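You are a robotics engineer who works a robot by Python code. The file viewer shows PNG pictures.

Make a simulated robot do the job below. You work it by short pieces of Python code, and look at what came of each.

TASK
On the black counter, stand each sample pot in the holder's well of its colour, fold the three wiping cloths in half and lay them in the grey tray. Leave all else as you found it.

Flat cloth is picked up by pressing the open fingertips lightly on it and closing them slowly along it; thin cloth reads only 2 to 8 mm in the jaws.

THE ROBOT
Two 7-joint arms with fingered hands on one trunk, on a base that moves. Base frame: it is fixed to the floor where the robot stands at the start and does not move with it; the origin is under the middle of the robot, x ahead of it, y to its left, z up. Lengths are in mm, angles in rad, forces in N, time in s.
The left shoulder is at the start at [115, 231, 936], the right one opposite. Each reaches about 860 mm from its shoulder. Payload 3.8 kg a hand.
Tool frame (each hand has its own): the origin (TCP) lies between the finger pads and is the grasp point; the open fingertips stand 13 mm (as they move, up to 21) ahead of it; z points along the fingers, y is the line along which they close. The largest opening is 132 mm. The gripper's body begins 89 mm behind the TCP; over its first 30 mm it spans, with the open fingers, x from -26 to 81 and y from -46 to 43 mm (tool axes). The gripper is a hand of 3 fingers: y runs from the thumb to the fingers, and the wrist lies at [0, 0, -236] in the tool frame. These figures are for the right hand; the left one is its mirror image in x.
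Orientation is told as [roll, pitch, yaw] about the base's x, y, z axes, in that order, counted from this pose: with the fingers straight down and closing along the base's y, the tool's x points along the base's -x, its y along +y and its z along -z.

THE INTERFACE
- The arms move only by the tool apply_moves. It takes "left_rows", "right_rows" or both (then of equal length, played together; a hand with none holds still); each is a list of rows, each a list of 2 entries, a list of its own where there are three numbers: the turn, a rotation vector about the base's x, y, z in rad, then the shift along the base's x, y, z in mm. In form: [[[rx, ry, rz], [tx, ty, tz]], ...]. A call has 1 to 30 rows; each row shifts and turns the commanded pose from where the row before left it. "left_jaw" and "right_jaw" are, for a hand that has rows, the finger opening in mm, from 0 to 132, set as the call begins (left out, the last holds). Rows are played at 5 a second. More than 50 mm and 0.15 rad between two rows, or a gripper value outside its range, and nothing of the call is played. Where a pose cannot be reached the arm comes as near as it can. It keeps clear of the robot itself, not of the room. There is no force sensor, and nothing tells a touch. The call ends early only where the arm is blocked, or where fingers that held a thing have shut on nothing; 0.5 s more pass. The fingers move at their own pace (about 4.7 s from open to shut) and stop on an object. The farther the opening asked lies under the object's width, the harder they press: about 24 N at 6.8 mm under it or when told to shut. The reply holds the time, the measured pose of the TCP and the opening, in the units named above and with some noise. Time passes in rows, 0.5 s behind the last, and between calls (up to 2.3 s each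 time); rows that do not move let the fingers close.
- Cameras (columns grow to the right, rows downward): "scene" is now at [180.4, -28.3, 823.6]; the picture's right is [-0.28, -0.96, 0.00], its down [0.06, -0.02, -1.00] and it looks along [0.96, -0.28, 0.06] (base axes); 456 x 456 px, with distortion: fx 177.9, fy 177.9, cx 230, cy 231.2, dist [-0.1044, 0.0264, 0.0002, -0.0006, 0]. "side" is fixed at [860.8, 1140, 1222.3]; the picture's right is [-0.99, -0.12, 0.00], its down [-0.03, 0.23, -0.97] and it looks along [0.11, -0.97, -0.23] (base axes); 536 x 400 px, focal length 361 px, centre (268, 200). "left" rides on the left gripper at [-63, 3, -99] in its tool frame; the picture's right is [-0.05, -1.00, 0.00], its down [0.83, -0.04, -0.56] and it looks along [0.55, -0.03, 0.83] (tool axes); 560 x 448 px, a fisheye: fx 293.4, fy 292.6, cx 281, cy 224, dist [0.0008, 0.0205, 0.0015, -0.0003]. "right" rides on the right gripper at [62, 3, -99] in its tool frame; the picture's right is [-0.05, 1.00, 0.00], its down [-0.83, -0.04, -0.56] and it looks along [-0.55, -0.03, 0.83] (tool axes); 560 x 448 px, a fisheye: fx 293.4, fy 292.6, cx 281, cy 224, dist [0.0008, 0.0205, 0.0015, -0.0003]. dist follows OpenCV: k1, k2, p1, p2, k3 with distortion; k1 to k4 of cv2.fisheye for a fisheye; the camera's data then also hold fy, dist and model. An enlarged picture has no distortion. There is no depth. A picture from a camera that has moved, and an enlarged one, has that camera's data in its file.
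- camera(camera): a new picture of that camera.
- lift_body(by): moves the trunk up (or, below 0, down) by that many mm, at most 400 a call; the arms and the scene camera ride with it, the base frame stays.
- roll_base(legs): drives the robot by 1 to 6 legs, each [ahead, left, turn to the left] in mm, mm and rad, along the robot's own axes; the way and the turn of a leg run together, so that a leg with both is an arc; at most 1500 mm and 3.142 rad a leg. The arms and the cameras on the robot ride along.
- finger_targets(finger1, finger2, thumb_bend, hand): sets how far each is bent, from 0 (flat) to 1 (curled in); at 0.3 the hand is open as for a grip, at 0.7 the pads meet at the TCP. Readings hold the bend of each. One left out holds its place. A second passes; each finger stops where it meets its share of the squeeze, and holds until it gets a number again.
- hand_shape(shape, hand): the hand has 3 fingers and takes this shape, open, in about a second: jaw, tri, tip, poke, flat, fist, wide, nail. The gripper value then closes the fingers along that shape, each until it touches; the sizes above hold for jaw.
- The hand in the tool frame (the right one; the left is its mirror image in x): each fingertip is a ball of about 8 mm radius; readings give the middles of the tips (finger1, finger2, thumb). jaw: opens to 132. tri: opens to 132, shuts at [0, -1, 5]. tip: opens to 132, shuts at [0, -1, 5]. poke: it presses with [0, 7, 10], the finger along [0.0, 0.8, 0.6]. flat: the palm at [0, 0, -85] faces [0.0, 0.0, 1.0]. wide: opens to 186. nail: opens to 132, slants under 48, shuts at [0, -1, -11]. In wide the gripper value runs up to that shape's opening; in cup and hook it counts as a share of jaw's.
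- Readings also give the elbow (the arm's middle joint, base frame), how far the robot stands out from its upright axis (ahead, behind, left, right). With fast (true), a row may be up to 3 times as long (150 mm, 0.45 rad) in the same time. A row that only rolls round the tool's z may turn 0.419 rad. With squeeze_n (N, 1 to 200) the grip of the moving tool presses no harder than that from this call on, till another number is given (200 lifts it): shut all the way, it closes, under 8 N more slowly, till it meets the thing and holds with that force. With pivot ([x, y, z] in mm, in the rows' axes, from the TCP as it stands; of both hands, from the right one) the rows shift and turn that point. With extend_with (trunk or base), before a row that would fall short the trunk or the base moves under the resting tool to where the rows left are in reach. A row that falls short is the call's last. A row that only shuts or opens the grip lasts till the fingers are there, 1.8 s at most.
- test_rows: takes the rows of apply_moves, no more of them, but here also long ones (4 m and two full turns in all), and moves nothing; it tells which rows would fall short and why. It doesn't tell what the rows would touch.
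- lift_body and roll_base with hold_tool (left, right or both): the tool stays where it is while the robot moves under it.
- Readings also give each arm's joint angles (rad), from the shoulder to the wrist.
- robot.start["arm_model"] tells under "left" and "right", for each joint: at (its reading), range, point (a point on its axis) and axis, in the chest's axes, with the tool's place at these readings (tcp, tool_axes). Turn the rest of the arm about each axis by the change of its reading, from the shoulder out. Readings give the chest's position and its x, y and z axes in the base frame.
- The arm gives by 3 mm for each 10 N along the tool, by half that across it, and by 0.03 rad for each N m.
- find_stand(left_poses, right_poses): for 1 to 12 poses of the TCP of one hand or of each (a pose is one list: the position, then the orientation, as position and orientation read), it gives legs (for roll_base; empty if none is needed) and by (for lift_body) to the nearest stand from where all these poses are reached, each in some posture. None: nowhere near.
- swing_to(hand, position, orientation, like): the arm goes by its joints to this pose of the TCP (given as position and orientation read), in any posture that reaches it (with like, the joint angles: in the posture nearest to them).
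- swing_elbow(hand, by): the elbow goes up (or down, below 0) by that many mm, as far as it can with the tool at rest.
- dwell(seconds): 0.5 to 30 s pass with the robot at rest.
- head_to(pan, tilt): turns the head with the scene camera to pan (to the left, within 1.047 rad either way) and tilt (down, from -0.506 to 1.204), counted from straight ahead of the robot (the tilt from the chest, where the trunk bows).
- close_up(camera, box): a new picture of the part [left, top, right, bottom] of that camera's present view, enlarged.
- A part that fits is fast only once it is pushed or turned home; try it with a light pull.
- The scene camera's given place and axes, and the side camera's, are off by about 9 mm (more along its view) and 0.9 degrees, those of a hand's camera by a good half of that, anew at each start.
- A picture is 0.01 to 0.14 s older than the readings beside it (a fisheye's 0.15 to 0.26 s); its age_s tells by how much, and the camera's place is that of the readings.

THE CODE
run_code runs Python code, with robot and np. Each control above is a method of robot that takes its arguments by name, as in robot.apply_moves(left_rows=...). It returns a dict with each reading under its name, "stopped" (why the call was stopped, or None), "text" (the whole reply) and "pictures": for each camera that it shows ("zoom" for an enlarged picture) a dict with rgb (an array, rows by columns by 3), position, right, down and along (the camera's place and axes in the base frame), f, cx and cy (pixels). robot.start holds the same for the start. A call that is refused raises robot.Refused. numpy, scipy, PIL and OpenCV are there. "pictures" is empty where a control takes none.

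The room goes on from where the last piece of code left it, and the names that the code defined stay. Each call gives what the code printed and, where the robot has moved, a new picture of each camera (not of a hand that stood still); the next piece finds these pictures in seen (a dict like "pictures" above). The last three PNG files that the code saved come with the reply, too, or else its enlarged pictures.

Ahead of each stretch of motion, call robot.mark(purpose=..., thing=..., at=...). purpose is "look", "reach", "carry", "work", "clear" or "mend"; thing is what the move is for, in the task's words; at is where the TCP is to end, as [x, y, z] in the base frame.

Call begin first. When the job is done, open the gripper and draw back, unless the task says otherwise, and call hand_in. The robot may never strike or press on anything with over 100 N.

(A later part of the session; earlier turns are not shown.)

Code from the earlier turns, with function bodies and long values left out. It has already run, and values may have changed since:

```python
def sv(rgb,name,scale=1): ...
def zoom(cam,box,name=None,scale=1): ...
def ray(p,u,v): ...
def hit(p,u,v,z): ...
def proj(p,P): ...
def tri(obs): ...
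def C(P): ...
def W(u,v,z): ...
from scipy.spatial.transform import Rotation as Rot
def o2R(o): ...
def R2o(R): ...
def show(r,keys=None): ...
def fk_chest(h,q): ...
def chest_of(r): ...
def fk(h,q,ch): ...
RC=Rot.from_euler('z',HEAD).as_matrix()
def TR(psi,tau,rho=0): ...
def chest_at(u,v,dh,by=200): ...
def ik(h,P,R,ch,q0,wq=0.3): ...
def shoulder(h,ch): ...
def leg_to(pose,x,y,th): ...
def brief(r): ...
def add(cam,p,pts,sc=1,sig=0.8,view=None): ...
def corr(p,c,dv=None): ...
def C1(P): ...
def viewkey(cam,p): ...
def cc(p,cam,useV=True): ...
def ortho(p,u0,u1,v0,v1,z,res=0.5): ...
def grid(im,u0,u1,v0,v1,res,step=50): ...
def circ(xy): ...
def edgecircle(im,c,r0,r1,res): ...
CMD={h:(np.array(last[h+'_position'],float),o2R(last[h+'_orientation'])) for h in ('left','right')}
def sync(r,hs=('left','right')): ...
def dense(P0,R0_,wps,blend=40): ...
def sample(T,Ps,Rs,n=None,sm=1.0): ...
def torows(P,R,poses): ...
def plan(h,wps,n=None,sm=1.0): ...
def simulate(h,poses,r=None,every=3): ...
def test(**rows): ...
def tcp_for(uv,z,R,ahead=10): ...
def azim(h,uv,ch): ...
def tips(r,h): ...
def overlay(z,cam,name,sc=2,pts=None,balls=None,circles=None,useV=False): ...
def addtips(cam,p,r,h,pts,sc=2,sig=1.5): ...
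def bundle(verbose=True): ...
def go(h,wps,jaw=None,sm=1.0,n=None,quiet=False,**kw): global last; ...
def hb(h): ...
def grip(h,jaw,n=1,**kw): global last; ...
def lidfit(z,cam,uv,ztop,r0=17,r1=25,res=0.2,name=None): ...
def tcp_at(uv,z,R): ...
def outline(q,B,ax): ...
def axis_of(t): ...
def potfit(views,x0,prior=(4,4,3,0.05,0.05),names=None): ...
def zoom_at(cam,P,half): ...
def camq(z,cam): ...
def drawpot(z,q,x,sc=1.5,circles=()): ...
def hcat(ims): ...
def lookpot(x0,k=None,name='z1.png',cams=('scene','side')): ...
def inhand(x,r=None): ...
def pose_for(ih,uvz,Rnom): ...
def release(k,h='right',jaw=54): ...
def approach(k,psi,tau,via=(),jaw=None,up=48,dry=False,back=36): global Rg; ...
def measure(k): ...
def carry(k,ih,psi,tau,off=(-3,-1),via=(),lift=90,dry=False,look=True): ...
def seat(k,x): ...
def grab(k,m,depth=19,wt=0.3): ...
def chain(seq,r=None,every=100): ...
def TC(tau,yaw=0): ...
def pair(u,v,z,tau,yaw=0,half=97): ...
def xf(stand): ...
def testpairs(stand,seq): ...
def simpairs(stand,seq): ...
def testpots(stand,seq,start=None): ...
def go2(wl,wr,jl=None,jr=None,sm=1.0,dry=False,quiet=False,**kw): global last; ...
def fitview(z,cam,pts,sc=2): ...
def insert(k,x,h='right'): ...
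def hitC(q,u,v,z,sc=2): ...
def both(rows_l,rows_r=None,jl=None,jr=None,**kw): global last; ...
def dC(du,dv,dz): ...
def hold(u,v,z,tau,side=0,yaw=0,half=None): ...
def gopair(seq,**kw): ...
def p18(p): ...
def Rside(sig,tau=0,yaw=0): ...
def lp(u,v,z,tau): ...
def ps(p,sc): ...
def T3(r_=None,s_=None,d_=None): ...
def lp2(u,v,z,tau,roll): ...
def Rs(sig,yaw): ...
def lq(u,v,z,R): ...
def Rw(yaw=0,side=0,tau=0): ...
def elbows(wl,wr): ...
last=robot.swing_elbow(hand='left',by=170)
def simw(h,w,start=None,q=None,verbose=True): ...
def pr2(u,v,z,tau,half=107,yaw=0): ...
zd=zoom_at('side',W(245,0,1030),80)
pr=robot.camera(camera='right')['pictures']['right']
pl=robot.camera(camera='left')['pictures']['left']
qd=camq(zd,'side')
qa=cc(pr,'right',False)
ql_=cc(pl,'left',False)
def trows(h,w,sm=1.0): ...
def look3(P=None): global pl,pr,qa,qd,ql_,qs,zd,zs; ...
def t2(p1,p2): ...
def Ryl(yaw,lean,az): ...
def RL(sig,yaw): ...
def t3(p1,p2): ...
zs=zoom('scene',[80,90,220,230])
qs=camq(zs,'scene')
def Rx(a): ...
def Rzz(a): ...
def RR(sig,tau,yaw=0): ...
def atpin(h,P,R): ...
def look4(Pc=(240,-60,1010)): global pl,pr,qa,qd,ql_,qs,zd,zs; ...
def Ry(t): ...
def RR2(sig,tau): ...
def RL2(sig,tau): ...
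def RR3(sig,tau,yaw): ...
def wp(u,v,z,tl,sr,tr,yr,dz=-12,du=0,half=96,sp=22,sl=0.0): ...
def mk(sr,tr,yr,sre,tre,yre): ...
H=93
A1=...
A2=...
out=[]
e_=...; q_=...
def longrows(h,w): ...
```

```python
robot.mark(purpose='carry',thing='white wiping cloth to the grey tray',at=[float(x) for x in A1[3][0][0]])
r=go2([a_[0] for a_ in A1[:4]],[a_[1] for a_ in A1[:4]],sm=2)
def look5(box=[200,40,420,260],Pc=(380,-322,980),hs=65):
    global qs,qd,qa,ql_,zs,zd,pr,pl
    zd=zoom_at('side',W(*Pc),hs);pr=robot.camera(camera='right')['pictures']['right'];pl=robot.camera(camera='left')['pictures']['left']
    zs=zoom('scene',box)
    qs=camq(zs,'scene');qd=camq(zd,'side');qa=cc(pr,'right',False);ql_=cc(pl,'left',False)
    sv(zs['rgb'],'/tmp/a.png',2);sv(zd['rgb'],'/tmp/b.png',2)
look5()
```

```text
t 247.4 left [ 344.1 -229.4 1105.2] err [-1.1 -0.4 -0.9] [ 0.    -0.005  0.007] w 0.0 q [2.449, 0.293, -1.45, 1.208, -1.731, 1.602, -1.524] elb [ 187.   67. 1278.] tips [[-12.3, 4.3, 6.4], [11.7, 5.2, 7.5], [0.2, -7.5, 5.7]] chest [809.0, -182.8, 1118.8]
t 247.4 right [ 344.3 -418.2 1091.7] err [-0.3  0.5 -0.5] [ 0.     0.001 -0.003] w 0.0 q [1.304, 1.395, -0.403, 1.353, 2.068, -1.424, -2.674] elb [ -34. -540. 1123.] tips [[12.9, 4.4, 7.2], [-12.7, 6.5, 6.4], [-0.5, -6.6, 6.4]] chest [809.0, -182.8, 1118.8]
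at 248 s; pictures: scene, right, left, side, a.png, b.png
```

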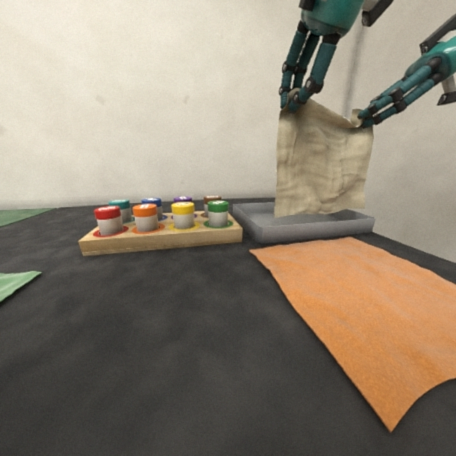

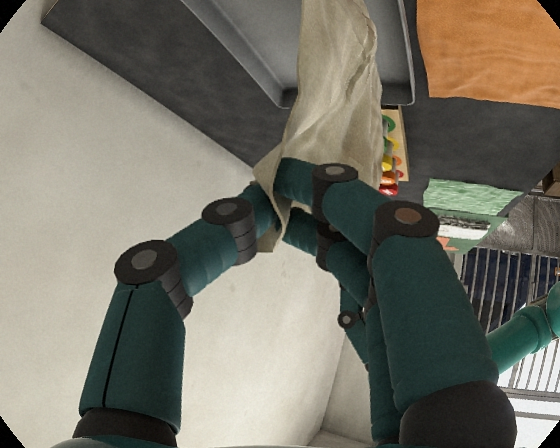

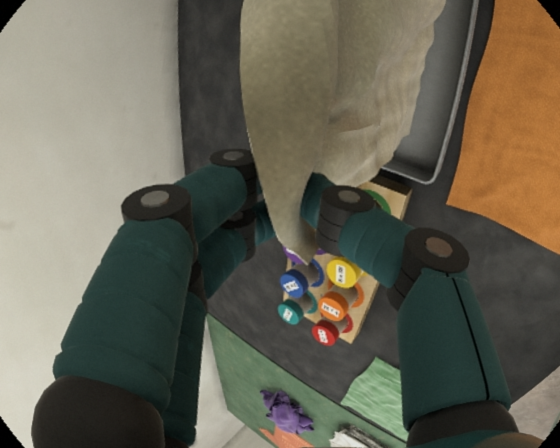

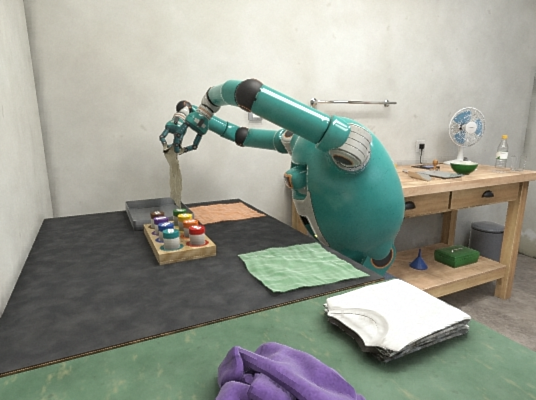

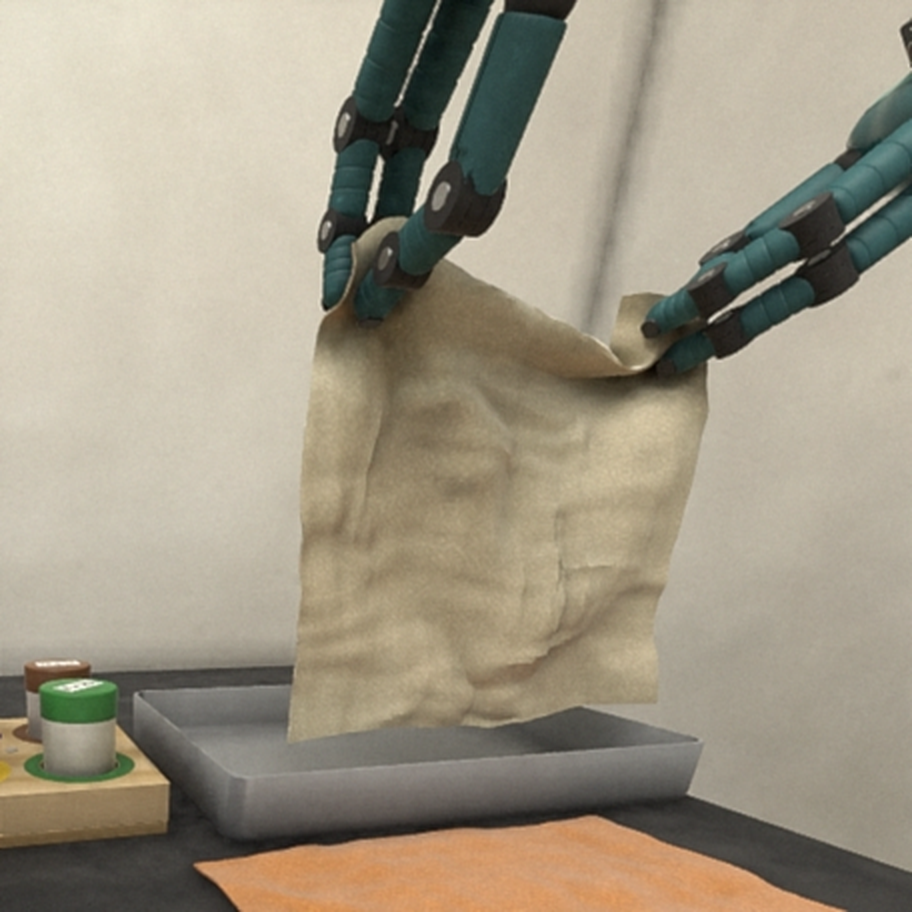

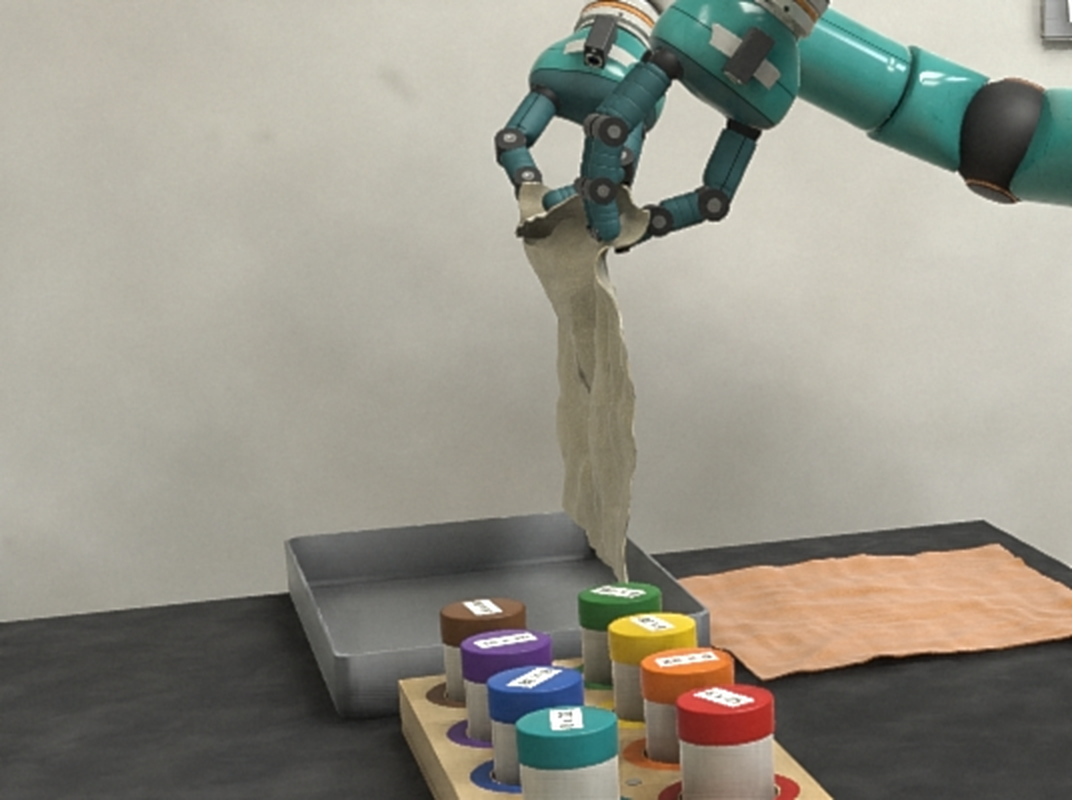

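```python
print('B',T3(None,(287,741),(627,582)))
print('A',T3(None,(657,703),(563,511)))
print('C',T3(None,(622,296),(522,185)))
print([C1(t) for t in tips(last,'right')],[C1(t) for t in tips(last,'left')])
print('tray corners',T3(None,(703,742),(612,509)),T3(None,(134,692),(335,657)))
```

```text
B (array([ 353.3, -218.4,  884.8]), [3.0, 3.0])
A (array([ 342.3, -473. ,  887.3]), [7.6, 7.6])
C (array([ 368. , -397.2, 1113.3]), [2.2, 2.2])
[array([ 342. , -420.9, 1076.7]), array([ 343.1, -403. , 1095.1]), array([ 353.1, -416.7, 1089.4])] [array([ 351.5, -241.7, 1102.8]), array([ 352.8, -217.7, 1102.5]), array([ 341.7, -229.3, 1096.1])]
tray corners (array([ 307.9, -473.9,  877.9]), [0.5, 0.5]) (array([ 524.3, -171.9,  875.8]), [0.5, 0.5])
at 248 s; pictures: none, as the robot has not moved
```

```python
B1=[wp(353,-309,1064,0.68,0.7,0.26,-0.45,sp=12,half=H),wp(372,-308,1050,0.69,0.69,0.26,-0.46,sp=12,half=H),wp(462,-308,968,0.74,0.62,0.25,-0.52,sp=15,half=H)]
robot.mark(purpose='work',thing='white wiping cloth: fold it in half in the grey tray',at=[float(x) for x in B1[-1][0][0]])
r=go2([a_[0] for a_ in B1],[a_[1] for a_ in B1],sm=1.5)
look5(box=[220,110,400,290],Pc=(420,-322,910),hs=45)
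sv(np.hstack([pl['rgb'],pr['rgb']]),'/tmp/c.png',1.5)
```

```text
t 251.4 left [ 457.4 -215.6  973.3] err [-1.3 -0.6 -0.5] [-0.004  0.002  0.005] w 0.0 q [2.206, 0.258, -1.623, 1.056, -1.958, 1.321, -1.566] elb [ 221.   70. 1192.] tips [[-12.3, 4.3, 6.4], [11.7, 5.2, 7.5], [0.2, -7.5, 5.7]] chest [809.7, -182.6, 1116.5]
t 251.4 right [ 457.8 -403.5  960. ] err [-0.7  0.5 -0.6] [-0.002 -0.003 -0.002] w 0.0 q [1.417, 1.066, -0.606, 1.03, 1.787, -1.264, -2.737] elb [  52. -488. 1073.] tips [[12.9, 4.4, 7.2], [-12.7, 6.5, 6.4], [-0.5, -6.6, 6.4]] chest [809.7, -182.6, 1116.5]
at 251 s; pictures: scene, right, left, side, a.png, b.png, c.png
```

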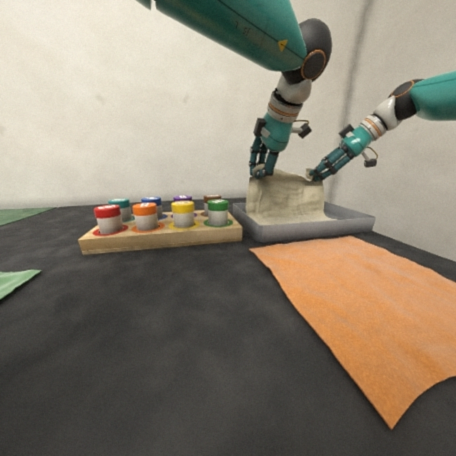

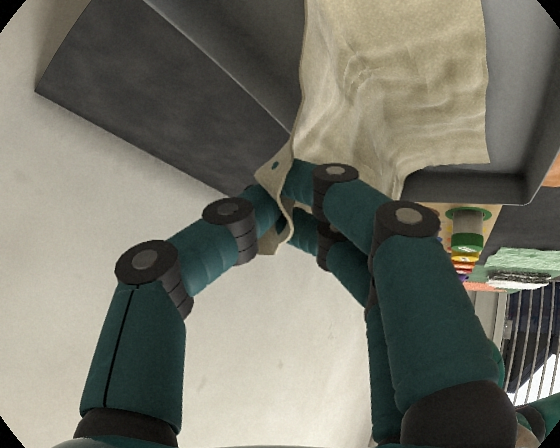

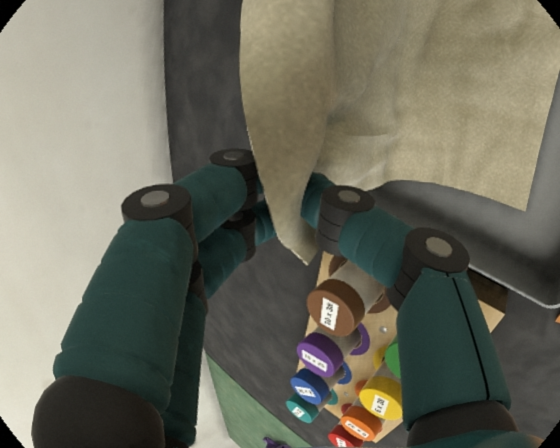

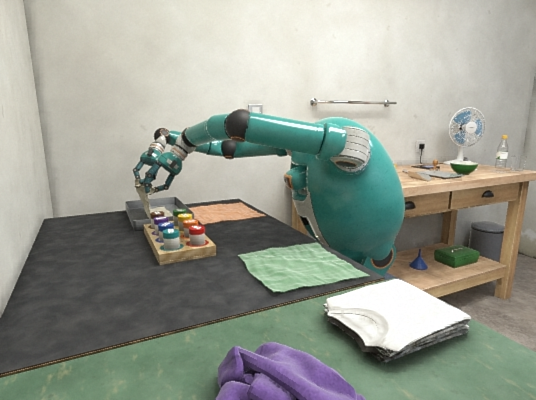

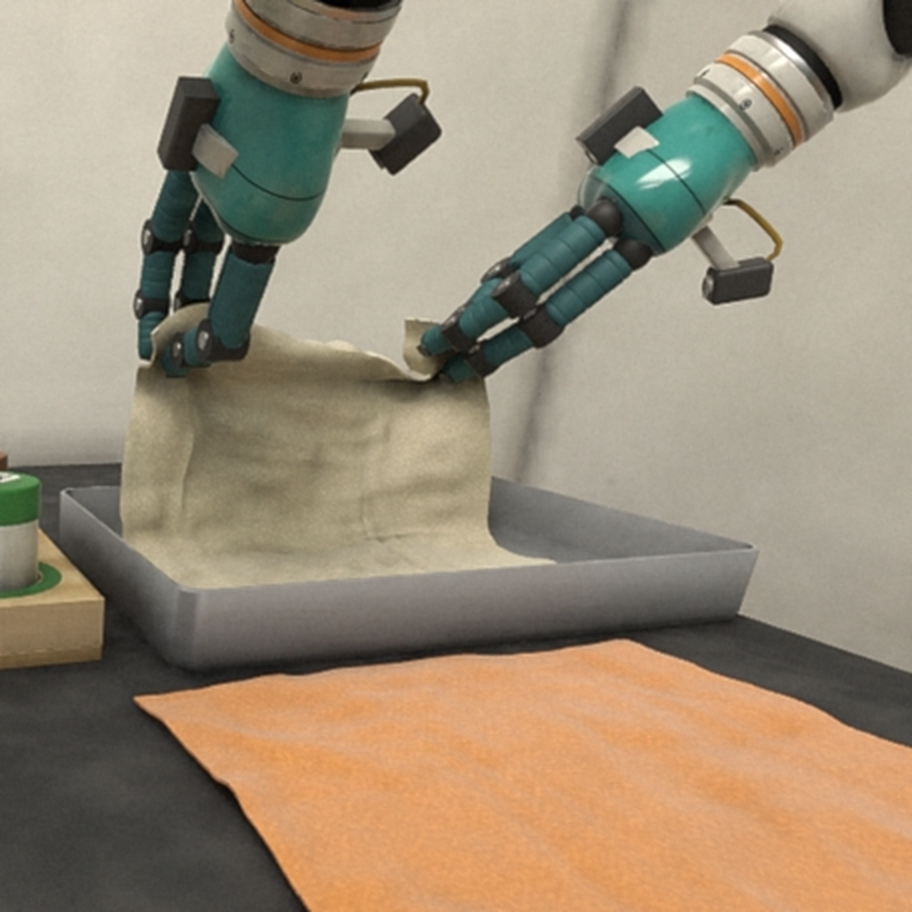

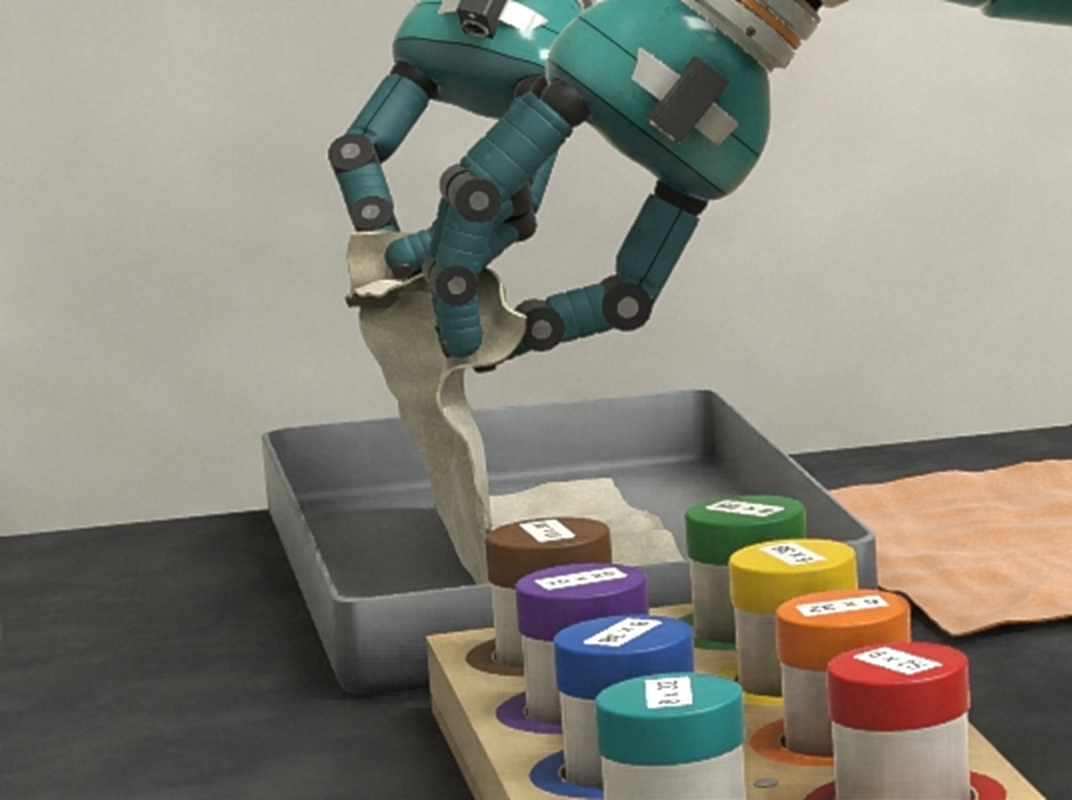

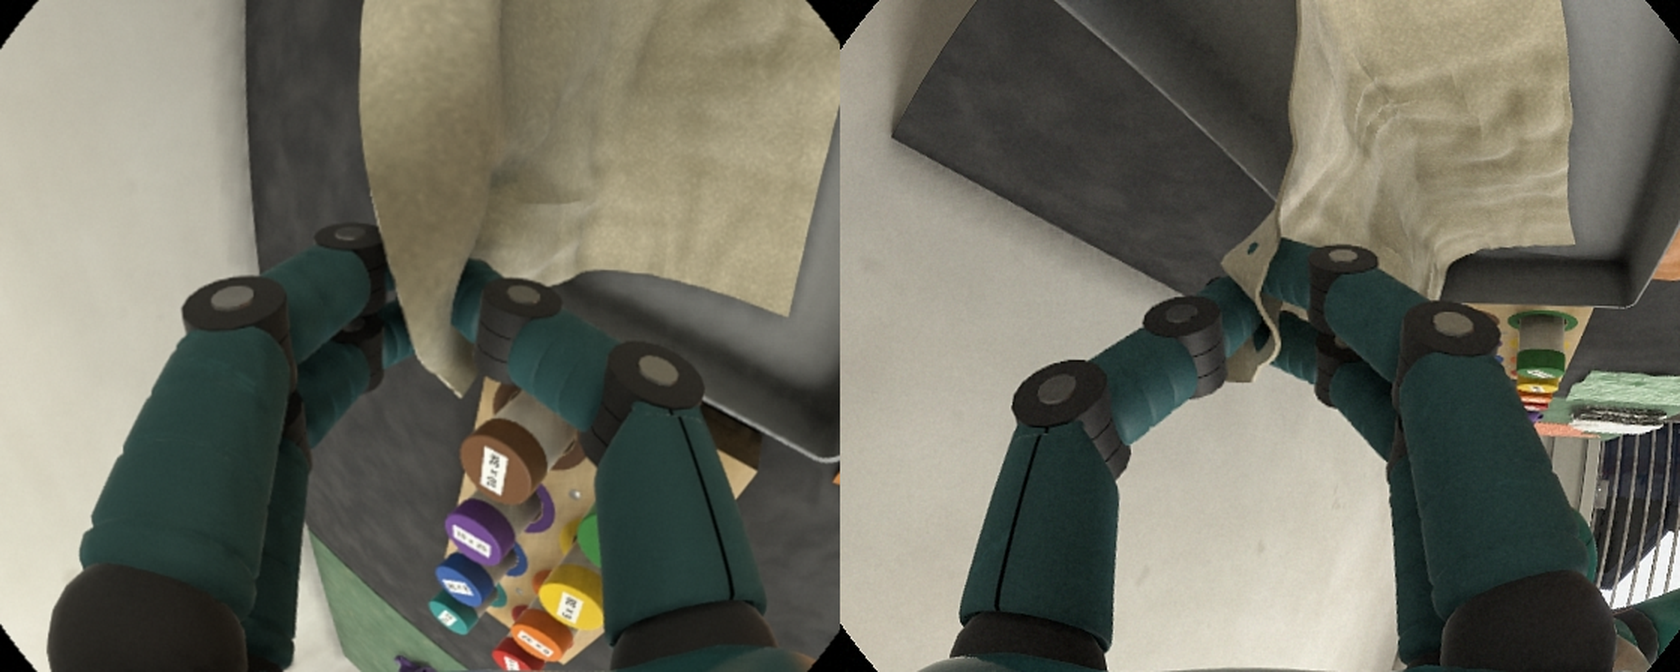

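```python
X,e=tri([(ql_,526,211),(qa,490,163)]);print('B',C1(X),e)
print('B left only',C1(hit(ql_,526,211,842)),'right only',C1(hit(qa,490,163,842)))
print('A side',C1(hit(qd,*ps((612,478),2),842)), C1(hit(qd,*ps((612,478),2),846)))
for p in ((487,100),(486,50),(484,0)): print('edge right cam',C1(hit(qa,*p,842)))
for p in ((545,100),(559,50),(400,181)): print('edge left cam',C1(hit(ql_,*p,842)))
print('right side edge (scene)',C1(hit(qs,*ps((555,561),2),842)),C1(hit(qs,*ps((505,550),2),843)))
print('side edge (side cam)',C1(hit(qd,*ps((495,497),2),842)))
print('C',T3(None,(405,319),(350,234)),[C1(t) for t in tips(last,'right')])
print('D',tri([(ql_,307,264),(qd,*ps((524,322),2))]), C1(tri([(ql_,307,264),(qd,*ps((524,322),2))])[0]),[C1(t) for t in tips(last,'left')])
```

```text
B [ 358.  -203.8  836.2] [3.5, 3.5]
B left only [ 362.5 -205.7  842. ] right only [ 355.8 -213.9  842. ]
A side [ 371.1 -461.3  842. ] [ 373.8 -444.8  846. ]
edge right cam [ 363.9 -312.   842. ]
edge right cam [ 364.7 -360.4  842. ]
edge right cam [ 364.1 -396.2  842. ]
edge left cam [ 376.8 -276.5  842. ]
edge left cam [ 376.2 -307.9  842. ]
edge left cam [ 457.  -187.1  842. ]
right side edge (scene) [ 411.6 -463.5  842. ] [ 436.6 -448.3  843. ]
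side edge (side cam) [ 427.2 -447.9  842. ]
C (array([ 487.4, -383.6,  982. ]), [0.8, 0.8]) [array([ 454.4, -406.8,  945.3]), array([ 458.6, -388.1,  962.4]), array([ 466.6, -403.2,  957.2])]
D (array([1412.459,  -20.717,  972.698]), [0.7, 0.7]) [ 445.3 -193.8  972.7] [array([ 465. , -227.9,  971.5]), array([ 466.3, -203.9,  971.2]), array([ 455.7, -215.5,  964. ])]
at 251 s; pictures: none, as the robot has not moved
```

```python
def handpts(h,P,R,jaw=0):
    sx=1 if h=='right' else -1;o=jaw/2;out=[]
    for x,sg in ((12,1),(-12,1),(0,-1)):
        J=np.array([[x,sg*(6+o),6],[x,sg*(20+o*0.9),-20],[x,sg*(36+o*0.65),-52],[x,sg*30,-100]],float)
        for i in range(3):
            for t in np.linspace(0,1,5): out.append((P+R@(J[i]*(1-t)+J[i+1]*t),(9,11,12)[i]))
    for x in (35,50): out.append((P+R@np.array([sx*x,3,-112.]),10))
    for d in (0,15,30): out.append((P+R@np.array([sx*(62+0.55*d),3,-99-0.83*d]),16))
    out.append((P+R@np.array([0,0,-115.]),42))
    return out
def trayclear(h,P,R,jaw=0):
    best=(1e9,None)
    for p,rad in handpts(h,P,R,jaw):
        u,v,z=C1(p);ds=[]
        for (u0,u1,v0,v1) in ((311,317,-482,-170),(518,524,-482,-170),(311,524,-484,-476),(311,524,-174,-168)):
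            d=np.array([max(u0-u,0,u-u1),max(v0-v,0,v-v1),max(z-880,0)]);ds.append(np.linalg.norm(d)-rad)
        if min(ds)<best[0]: best=(round(min(ds),1),C(p).tolist())
    return best
def wq(pl_,pr_,tl,sr,tr,yr,sp): return (*atpin('left',pl_,RL2(0,tl)),sp),(*atpin('right',pr_,RR3(sr,tr,yr)),sp)
B2=[wq((453,-219,930),(457,-411,923),0.7,0.58,0.3,-0.48,12),wq((418,-224,882),(430,-422,881),0.58,0.5,0.38,-0.4,12),wq((386,-226,860),(403,-426,861),0.5,0.45,0.42,-0.35,8)]
for a_ in B2:
    print([trayclear(h,*a_[i][:2],j) for i,h in enumerate(('left','right')) for j in (0,24)])
simw('left',[a_[0] for a_ in B2]);simw('right',[a_[1] for a_ in B2]);go2([a_[0] for a_ in B2],[a_[1] for a_ in B2],sm=1.5,dry=True)
pts=[p for p,_ in handpts('left',*CMD['left'])]+[p for p,_ in handpts('right',*CMD['right'])]
overlay(zd,'side','/tmp/a.png',sc=2,pts=pts)
```

```text
[(np.float64(55.3), [458.0, -207.0, 935.0]), (np.float64(51.1), [440.0, -219.0, 920.0]), (np.float64(59.0), [449.0, -417.0, 914.0]), (np.float64(57.7), [472.0, -419.0, 928.0])]
[(np.float64(29.6), [424.0, -212.0, 887.0]), (np.float64(31.2), [434.0, -212.0, 893.0]), (np.float64(29.0), [383.0, -439.0, 896.0]), (np.float64(30.3), [361.0, -440.0, 903.0])]
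[(np.float64(6.3), [328.0, -226.0, 895.0]), (np.float64(-0.3), [321.0, -226.0, 891.0]), (np.float64(12.4), [336.0, -453.0, 895.0]), (np.float64(5.5), [334.0, -445.0, 882.0])]
left lowest elbow, wrist [1142. 1074.] err 0.0 max dq 0.02 end q [ 2.07  0.19 -1.6   1.1  -1.88  1.32 -1.51] elb [ 223.   61. 1142.]
right lowest elbow, wrist [1037. 1046.] err 0.0 max dq 0.04 end q [ 1.1   1.19 -0.58  1.33  1.73 -1.05 -2.9 ] elb [ -19. -524. 1037.]
16 every row is in reach
left fingertips at the last pose, as now bent (base frame): [[1391.0, -89.0, 863.0], [1379.0, -68.0, 863.0], [1375.0, -85.0, 858.0]]
right fingertips at the last pose, as now bent (base frame): [[1504.0, -248.0, 852.0], [1493.0, -231.0, 865.0], [1510.0, -238.0, 863.0]]
at 251 s; pictures: scene, side, a.png
```

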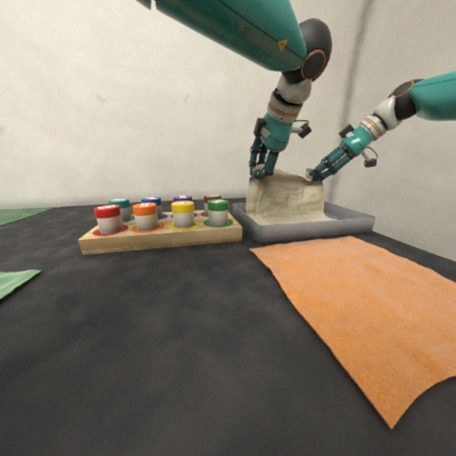

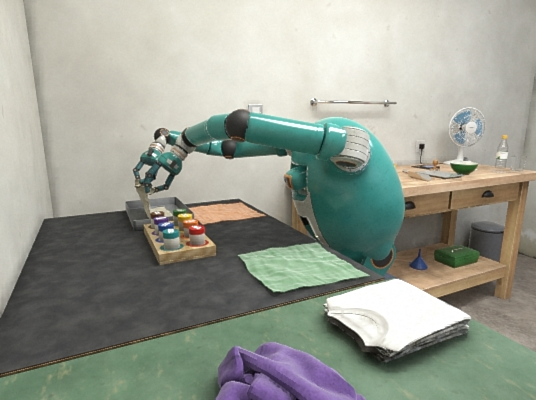

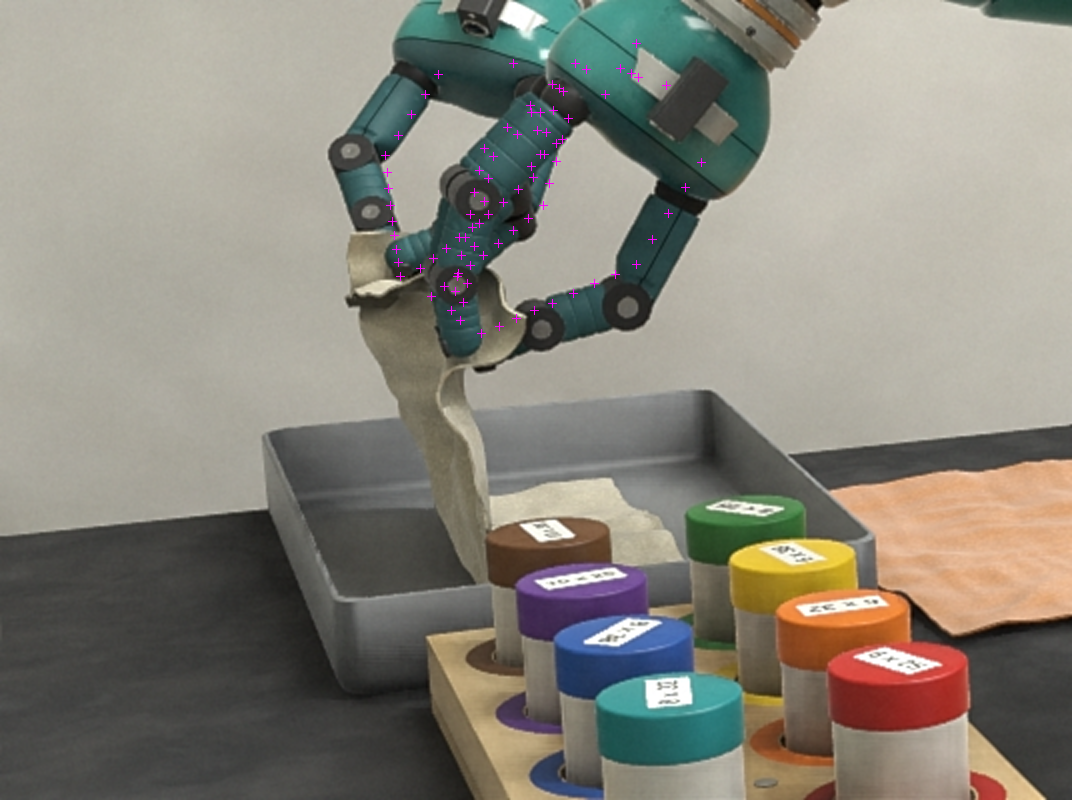

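```python
def handpts(h,P,R,jaw=0):
    sx=1 if h=='right' else -1;o=jaw/2;out=[]
    if h=='left': P=P+np.array([0,0,-3.5])+RC@np.array([-3,0,0.])
    for x,sg,k in ((12,1,0),(-12,1,0),(0,-1,1)):
        J=np.array([[x,sg*(6+o),6],[x,sg*(23+2*k+o*0.9),-18],[x,sg*(39+5*k+o*0.65),-50],[x,sg*32,-100]],float)
        for i in range(3):
            for t in np.linspace(0,1,5): out.append((P+R@(J[i]*(1-t)+J[i+1]*t),(9,11,12)[i]))
    for x in (35,50): out.append((P+R@np.array([sx*x,3,-112.]),10))
    for d in (0,15,30): out.append((P+R@np.array([sx*(62+0.55*d),3,-99-0.83*d]),16))
    out.append((P+R@np.array([0,0,-115.]),42))
    return out
B2=[wq((453,-219,930),(458,-411,923),0.7,0.58,0.3,-0.48,12),wq((420,-224,886),(434,-421,883),0.55,0.5,0.36,-0.42,12),wq((390,-226,866),(409,-425,863),0.42,0.45,0.4,-0.37,8)]
for a_ in B2:
    print([trayclear(h,*a_[i][:2],j) for i,h in enumerate(('left','right')) for j in (0,24)])
_,_,lo,E=simw('left',[a_[0] for a_ in B2]);_,_,lo2,E2=simw('right',[a_[1] for a_ in B2]);assert max(E,E2)<1 and min(lo+lo2)>1000
robot.mark(purpose='work',thing='white wiping cloth: lay the top edge on the lower one',at=[float(x) for x in B2[-1][0][0]])
r=go2([a_[0] for a_ in B2],[a_[1] for a_ in B2],sm=1.5)
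look5(box=[220,130,390,300],Pc=(420,-322,880),hs=40)
sv(np.hstack([pl['rgb'],pr['rgb']]),'/tmp/c.png',1.5)
```

```text
[(np.float64(52.3), [455.0, -207.0, 932.0]), (np.float64(48.8), [437.0, -219.0, 916.0]), (np.float64(59.0), [450.0, -417.0, 914.0]), (np.float64(57.0), [473.0, -419.0, 928.0])]
[(np.float64(29.6), [423.0, -212.0, 887.0]), (np.float64(24.8), [345.0, -224.0, 904.0]), (np.float64(32.7), [385.0, -436.0, 896.0]), (np.float64(33.4), [452.0, -446.0, 913.0])]
[(np.float64(6.7), [325.0, -226.0, 897.0]), (np.float64(0.2), [325.0, -226.0, 888.0]), (np.float64(16.7), [341.0, -449.0, 896.0]), (np.float64(10.0), [339.0, -441.0, 883.0])]
left lowest elbow, wrist [1141. 1088.] err 0.0 max dq 0.02 end q [ 2.06  0.19 -1.56  1.02 -1.8   1.33 -1.62] elb [ 222.   60. 1141.]
right lowest elbow, wrist [1039. 1049.] err 0.0 max dq 0.04 end q [ 1.13  1.18 -0.59  1.3   1.72 -1.07 -2.87] elb [ -11. -521. 1039.]
t 254.9 left [ 387.8 -226.5  872.7] err [-1.  -0.5  0.2] [ 0.    -0.006  0.007] w 0.0 q [2.068, 0.183, -1.564, 1.014, -1.799, 1.332, -1.606] elb [ 220.   58. 1142.] tips [[-12.3, 4.3, 6.4], [11.7, 5.2, 7.5], [0.2, -7.5, 5.7]] chest [809.7, -182.6, 1116.5]
t 254.9 right [ 404.4 -427.4  867.8] err [-1.   0.1 -0. ] [ 0.004  0.002 -0.004] w 0.0 q [1.134, 1.185, -0.602, 1.309, 1.73, -1.065, -2.862] elb [ -12. -522. 1040.] tips [[12.9, 4.4, 7.2], [-12.7, 6.5, 6.4], [-0.5, -6.6, 6.4]] chest [809.7, -182.6, 1116.5]
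at 255 s; pictures: scene, right, left, side, a.png, b.png, c.png
```

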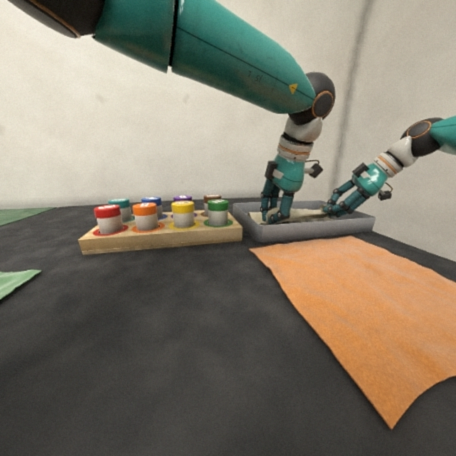

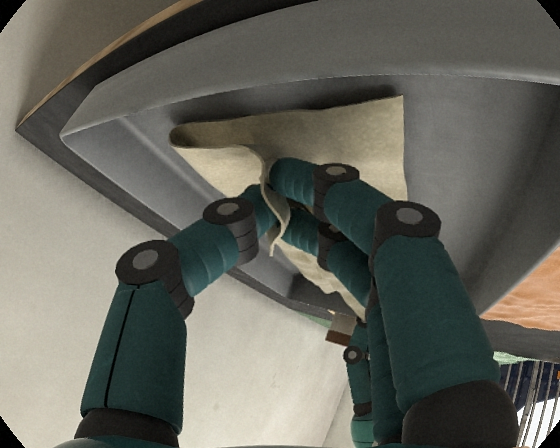

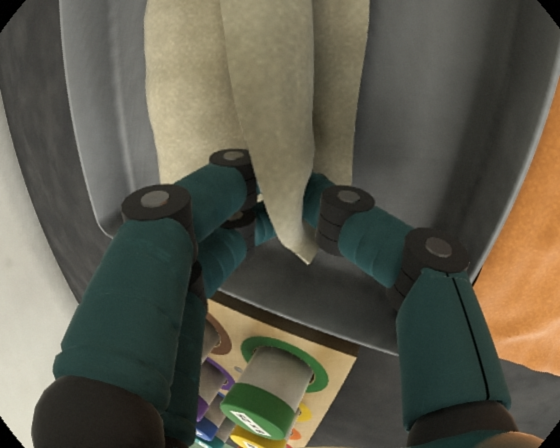

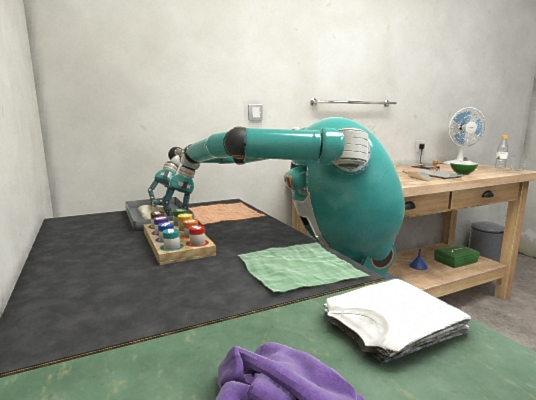

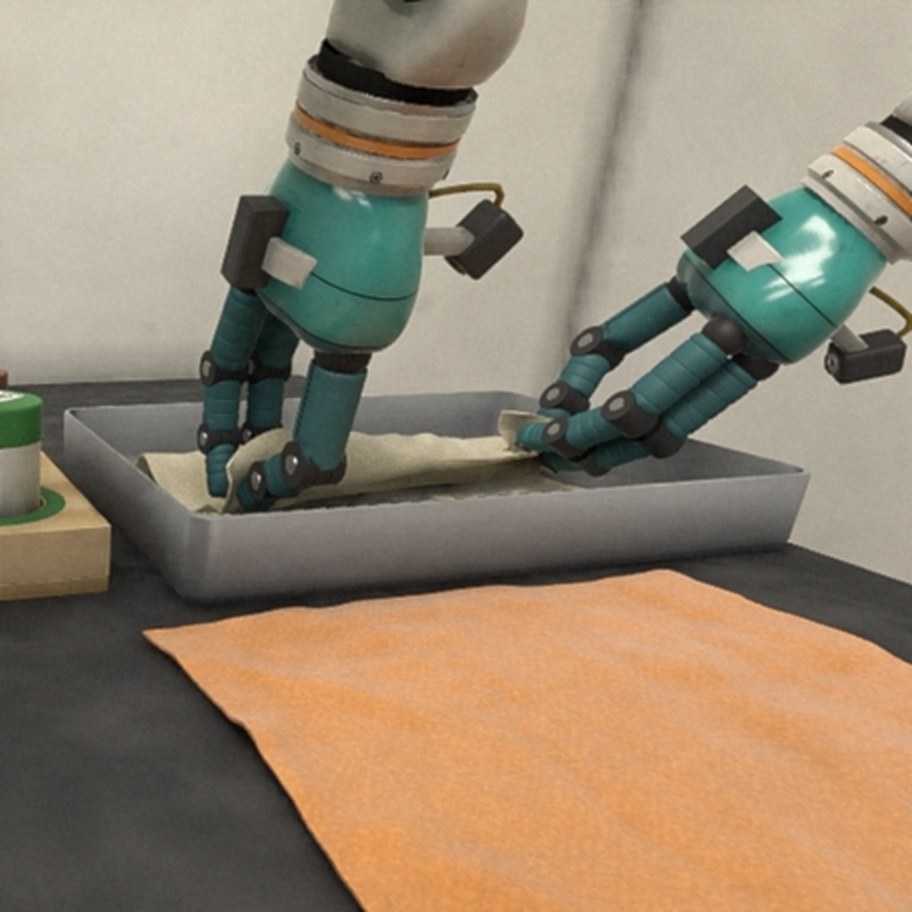

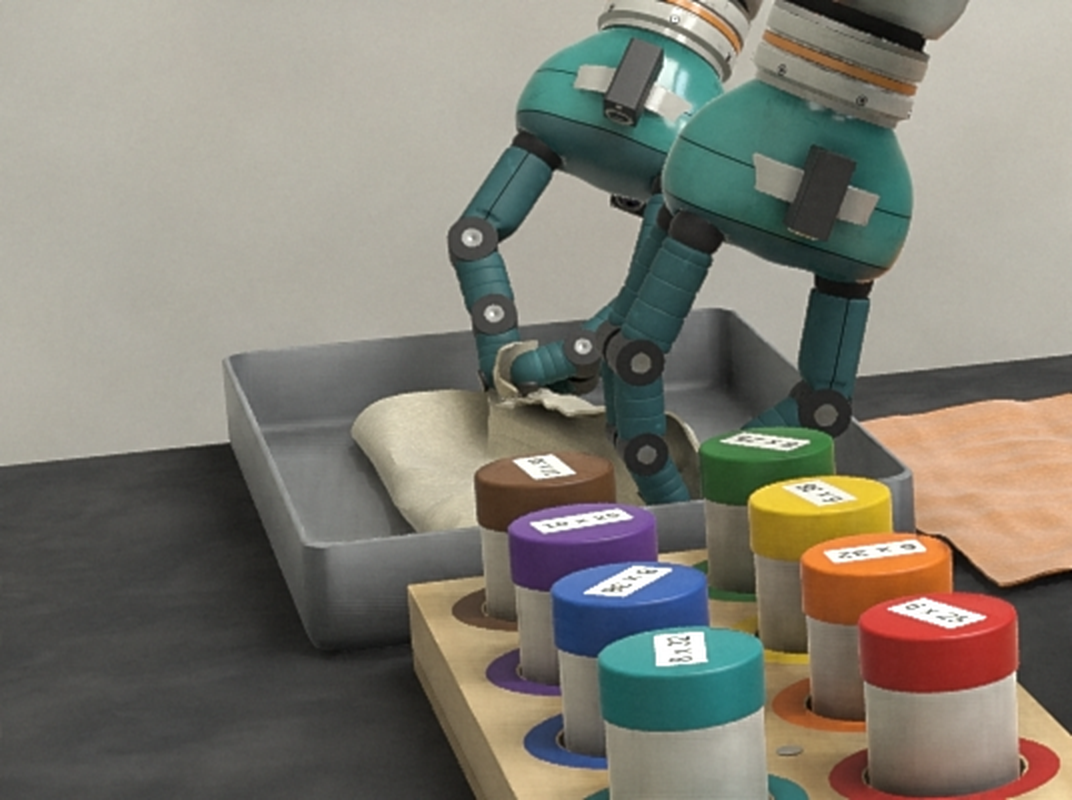

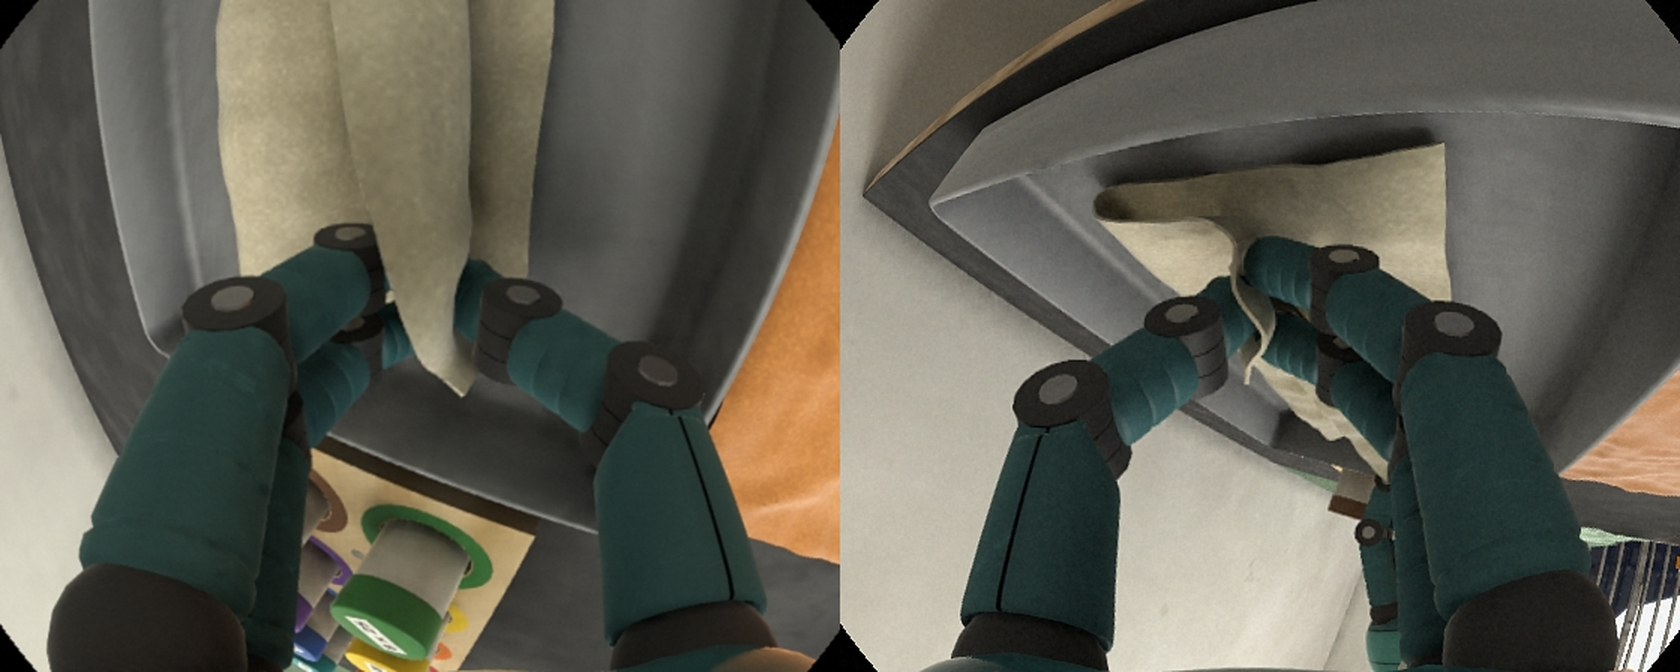

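```python
for z in (842,846): print('A',C1(hit(qa,403,96,z)),'edge',C1(hit(qa,407,190,z)))
print('fold right',C1(hit(qa,170,137,848)),'fold mid',C1(hit(qa,240,205,850)))
print('fold side cam',C1(hit(qd,*ps((352,435),2),848)),C1(hit(qd,*ps((412,528),2),848)),'scene left end',C1(hit(qs,*ps((138,463),2),848)))
for p in ((146,20),(147,90),(160,180)): print('fold left cam',C1(hit(ql_,*p,848)))
for p in ((369,5),(357,100),(353,180)): print('edge left cam',C1(hit(ql_,*p,842)))
for p in ((470,345),(550,130)): print('rim',C1(hit(ql_,*p,879)))
print('rim right cam',C1(hit(qa,400,76,879)),C1(hit(qa,62,136,879)))
```

```text
A [ 356.5 -460.5  842. ] edge [ 359.4 -409.9  842. ]
A [ 355.8 -463.7  846. ] edge [ 358.5 -416.1  846. ]
fold right [ 462.1 -454.1  848. ] fold mid [ 457.1 -391.9  850. ]
fold side cam [ 480.6 -437.   848. ] [ 477.3 -281.8  848. ] scene left end [ 493.4 -210.1  848. ]
fold left cam [ 485.3 -300.7  848. ]
fold left cam [ 487.2 -261.1  848. ]
fold left cam [ 484.6 -204.5  848. ]
edge left cam [ 374.2 -304.5  842. ]
edge left cam [ 374.2 -265.5  842. ]
edge left cam [ 370.2 -230.2  842. ]
rim [ 299.7 -191.9  879. ]
rim [ 313.5 -278.2  879. ]
rim right cam [ 349.6 -493.9  879. ] [ 468.5 -495.9  879. ]
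at 255 s; pictures: none, as the robot has not moved
```

```python
B3=[wq((399,-226,864),(419,-425,862),0.42,0.45,0.4,-0.37,5)]
r=go2([a_[0] for a_ in B3],[a_[1] for a_ in B3],sm=1.0,quiet=True)
B4=[wq((392,-226,878),(412,-427,876),0.42,0.42,0.38,-0.4,7),wq((372,-222,915),(390,-428,915),0.42,0.36,0.36,-0.5,12),wq((345,-212,975),(355,-415,975),0.42,0.25,0.35,-0.9,18)]
for a_ in B3+B4: print([trayclear(h,*a_[i][:2],28) for i,h in enumerate(('left','right'))])
_,_,lo,E=simw('left',[a_[0] for a_ in B4]);_,_,lo2,E2=simw('right',[a_[1] for a_ in B4]);assert max(E,E2)<1 and min(lo+lo2)>1000
robot.mark(purpose='clear',thing='white wiping cloth',at=[float(x) for x in B4[-1][0][0]])
both([[[0,0,0],[0,0,0]]]*4,jl=28,jr=28)
z3=zoom_at('right',CMD['right'][0],130);sv(z3['rgb'],'/tmp/c.png',1.4)
look5(box=[220,130,390,300],Pc=(420,-322,880),hs=40)
```

```text
[(np.float64(2.1), [326.0, -226.0, 891.0]), (np.float64(18.7), [345.0, -447.0, 892.0])]
[(np.float64(9.5), [332.0, -226.0, 894.0]), (np.float64(17.8), [341.0, -439.0, 898.0])]
[(np.float64(29.2), [326.0, -222.0, 919.0]), (np.float64(36.1), [345.0, -428.0, 918.0])]
[(np.float64(75.8), [325.0, -212.0, 964.0]), (np.float64(78.0), [335.0, -406.0, 965.0])]
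left lowest elbow, wrist [1140. 1088.] err 0.0 max dq 0.04 end q [ 2.23  0.32 -1.46  1.27 -1.69  1.51 -1.52] elb [ 225.   86. 1212.]
right lowest elbow, wrist [1039. 1051.] err 0.0 max dq 0.18 end q [ 1.26  1.45 -0.62  1.76  1.53 -1.21 -1.84] elb [ -47. -546. 1119.]
t 257.8 left [ 396.9 -227.   869.8] err [-0.8 -1.  -0.7] [ 0.    -0.006  0.007] w 28.1 q [2.059, 0.169, -1.564, 0.965, -1.796, 1.321, -1.642] elb [ 220.   55. 1138.] tips [[-11.6, 21.6, 5.0], [12.6, 21.8, 5.3], [-0.3, -23.7, 4.8]] chest [809.7, -182.6, 1116.5]
t 257.8 right [ 414.3 -427.8  866.5] err [-1.1 -0.3 -0.3] [ 0.004  0.002 -0.006] w 28.5 q [1.162, 1.155, -0.611, 1.257, 1.721, -1.077, -2.883] elb [  -2. -516. 1038.] tips [[12.6, 21.8, 5.2], [-12.5, 22.0, 4.7], [-0.1, -23.1, 4.0]] chest [809.7, -182.6, 1116.5]
at 258 s; pictures: scene, right, left, side, c.png, a.png, b.png
```

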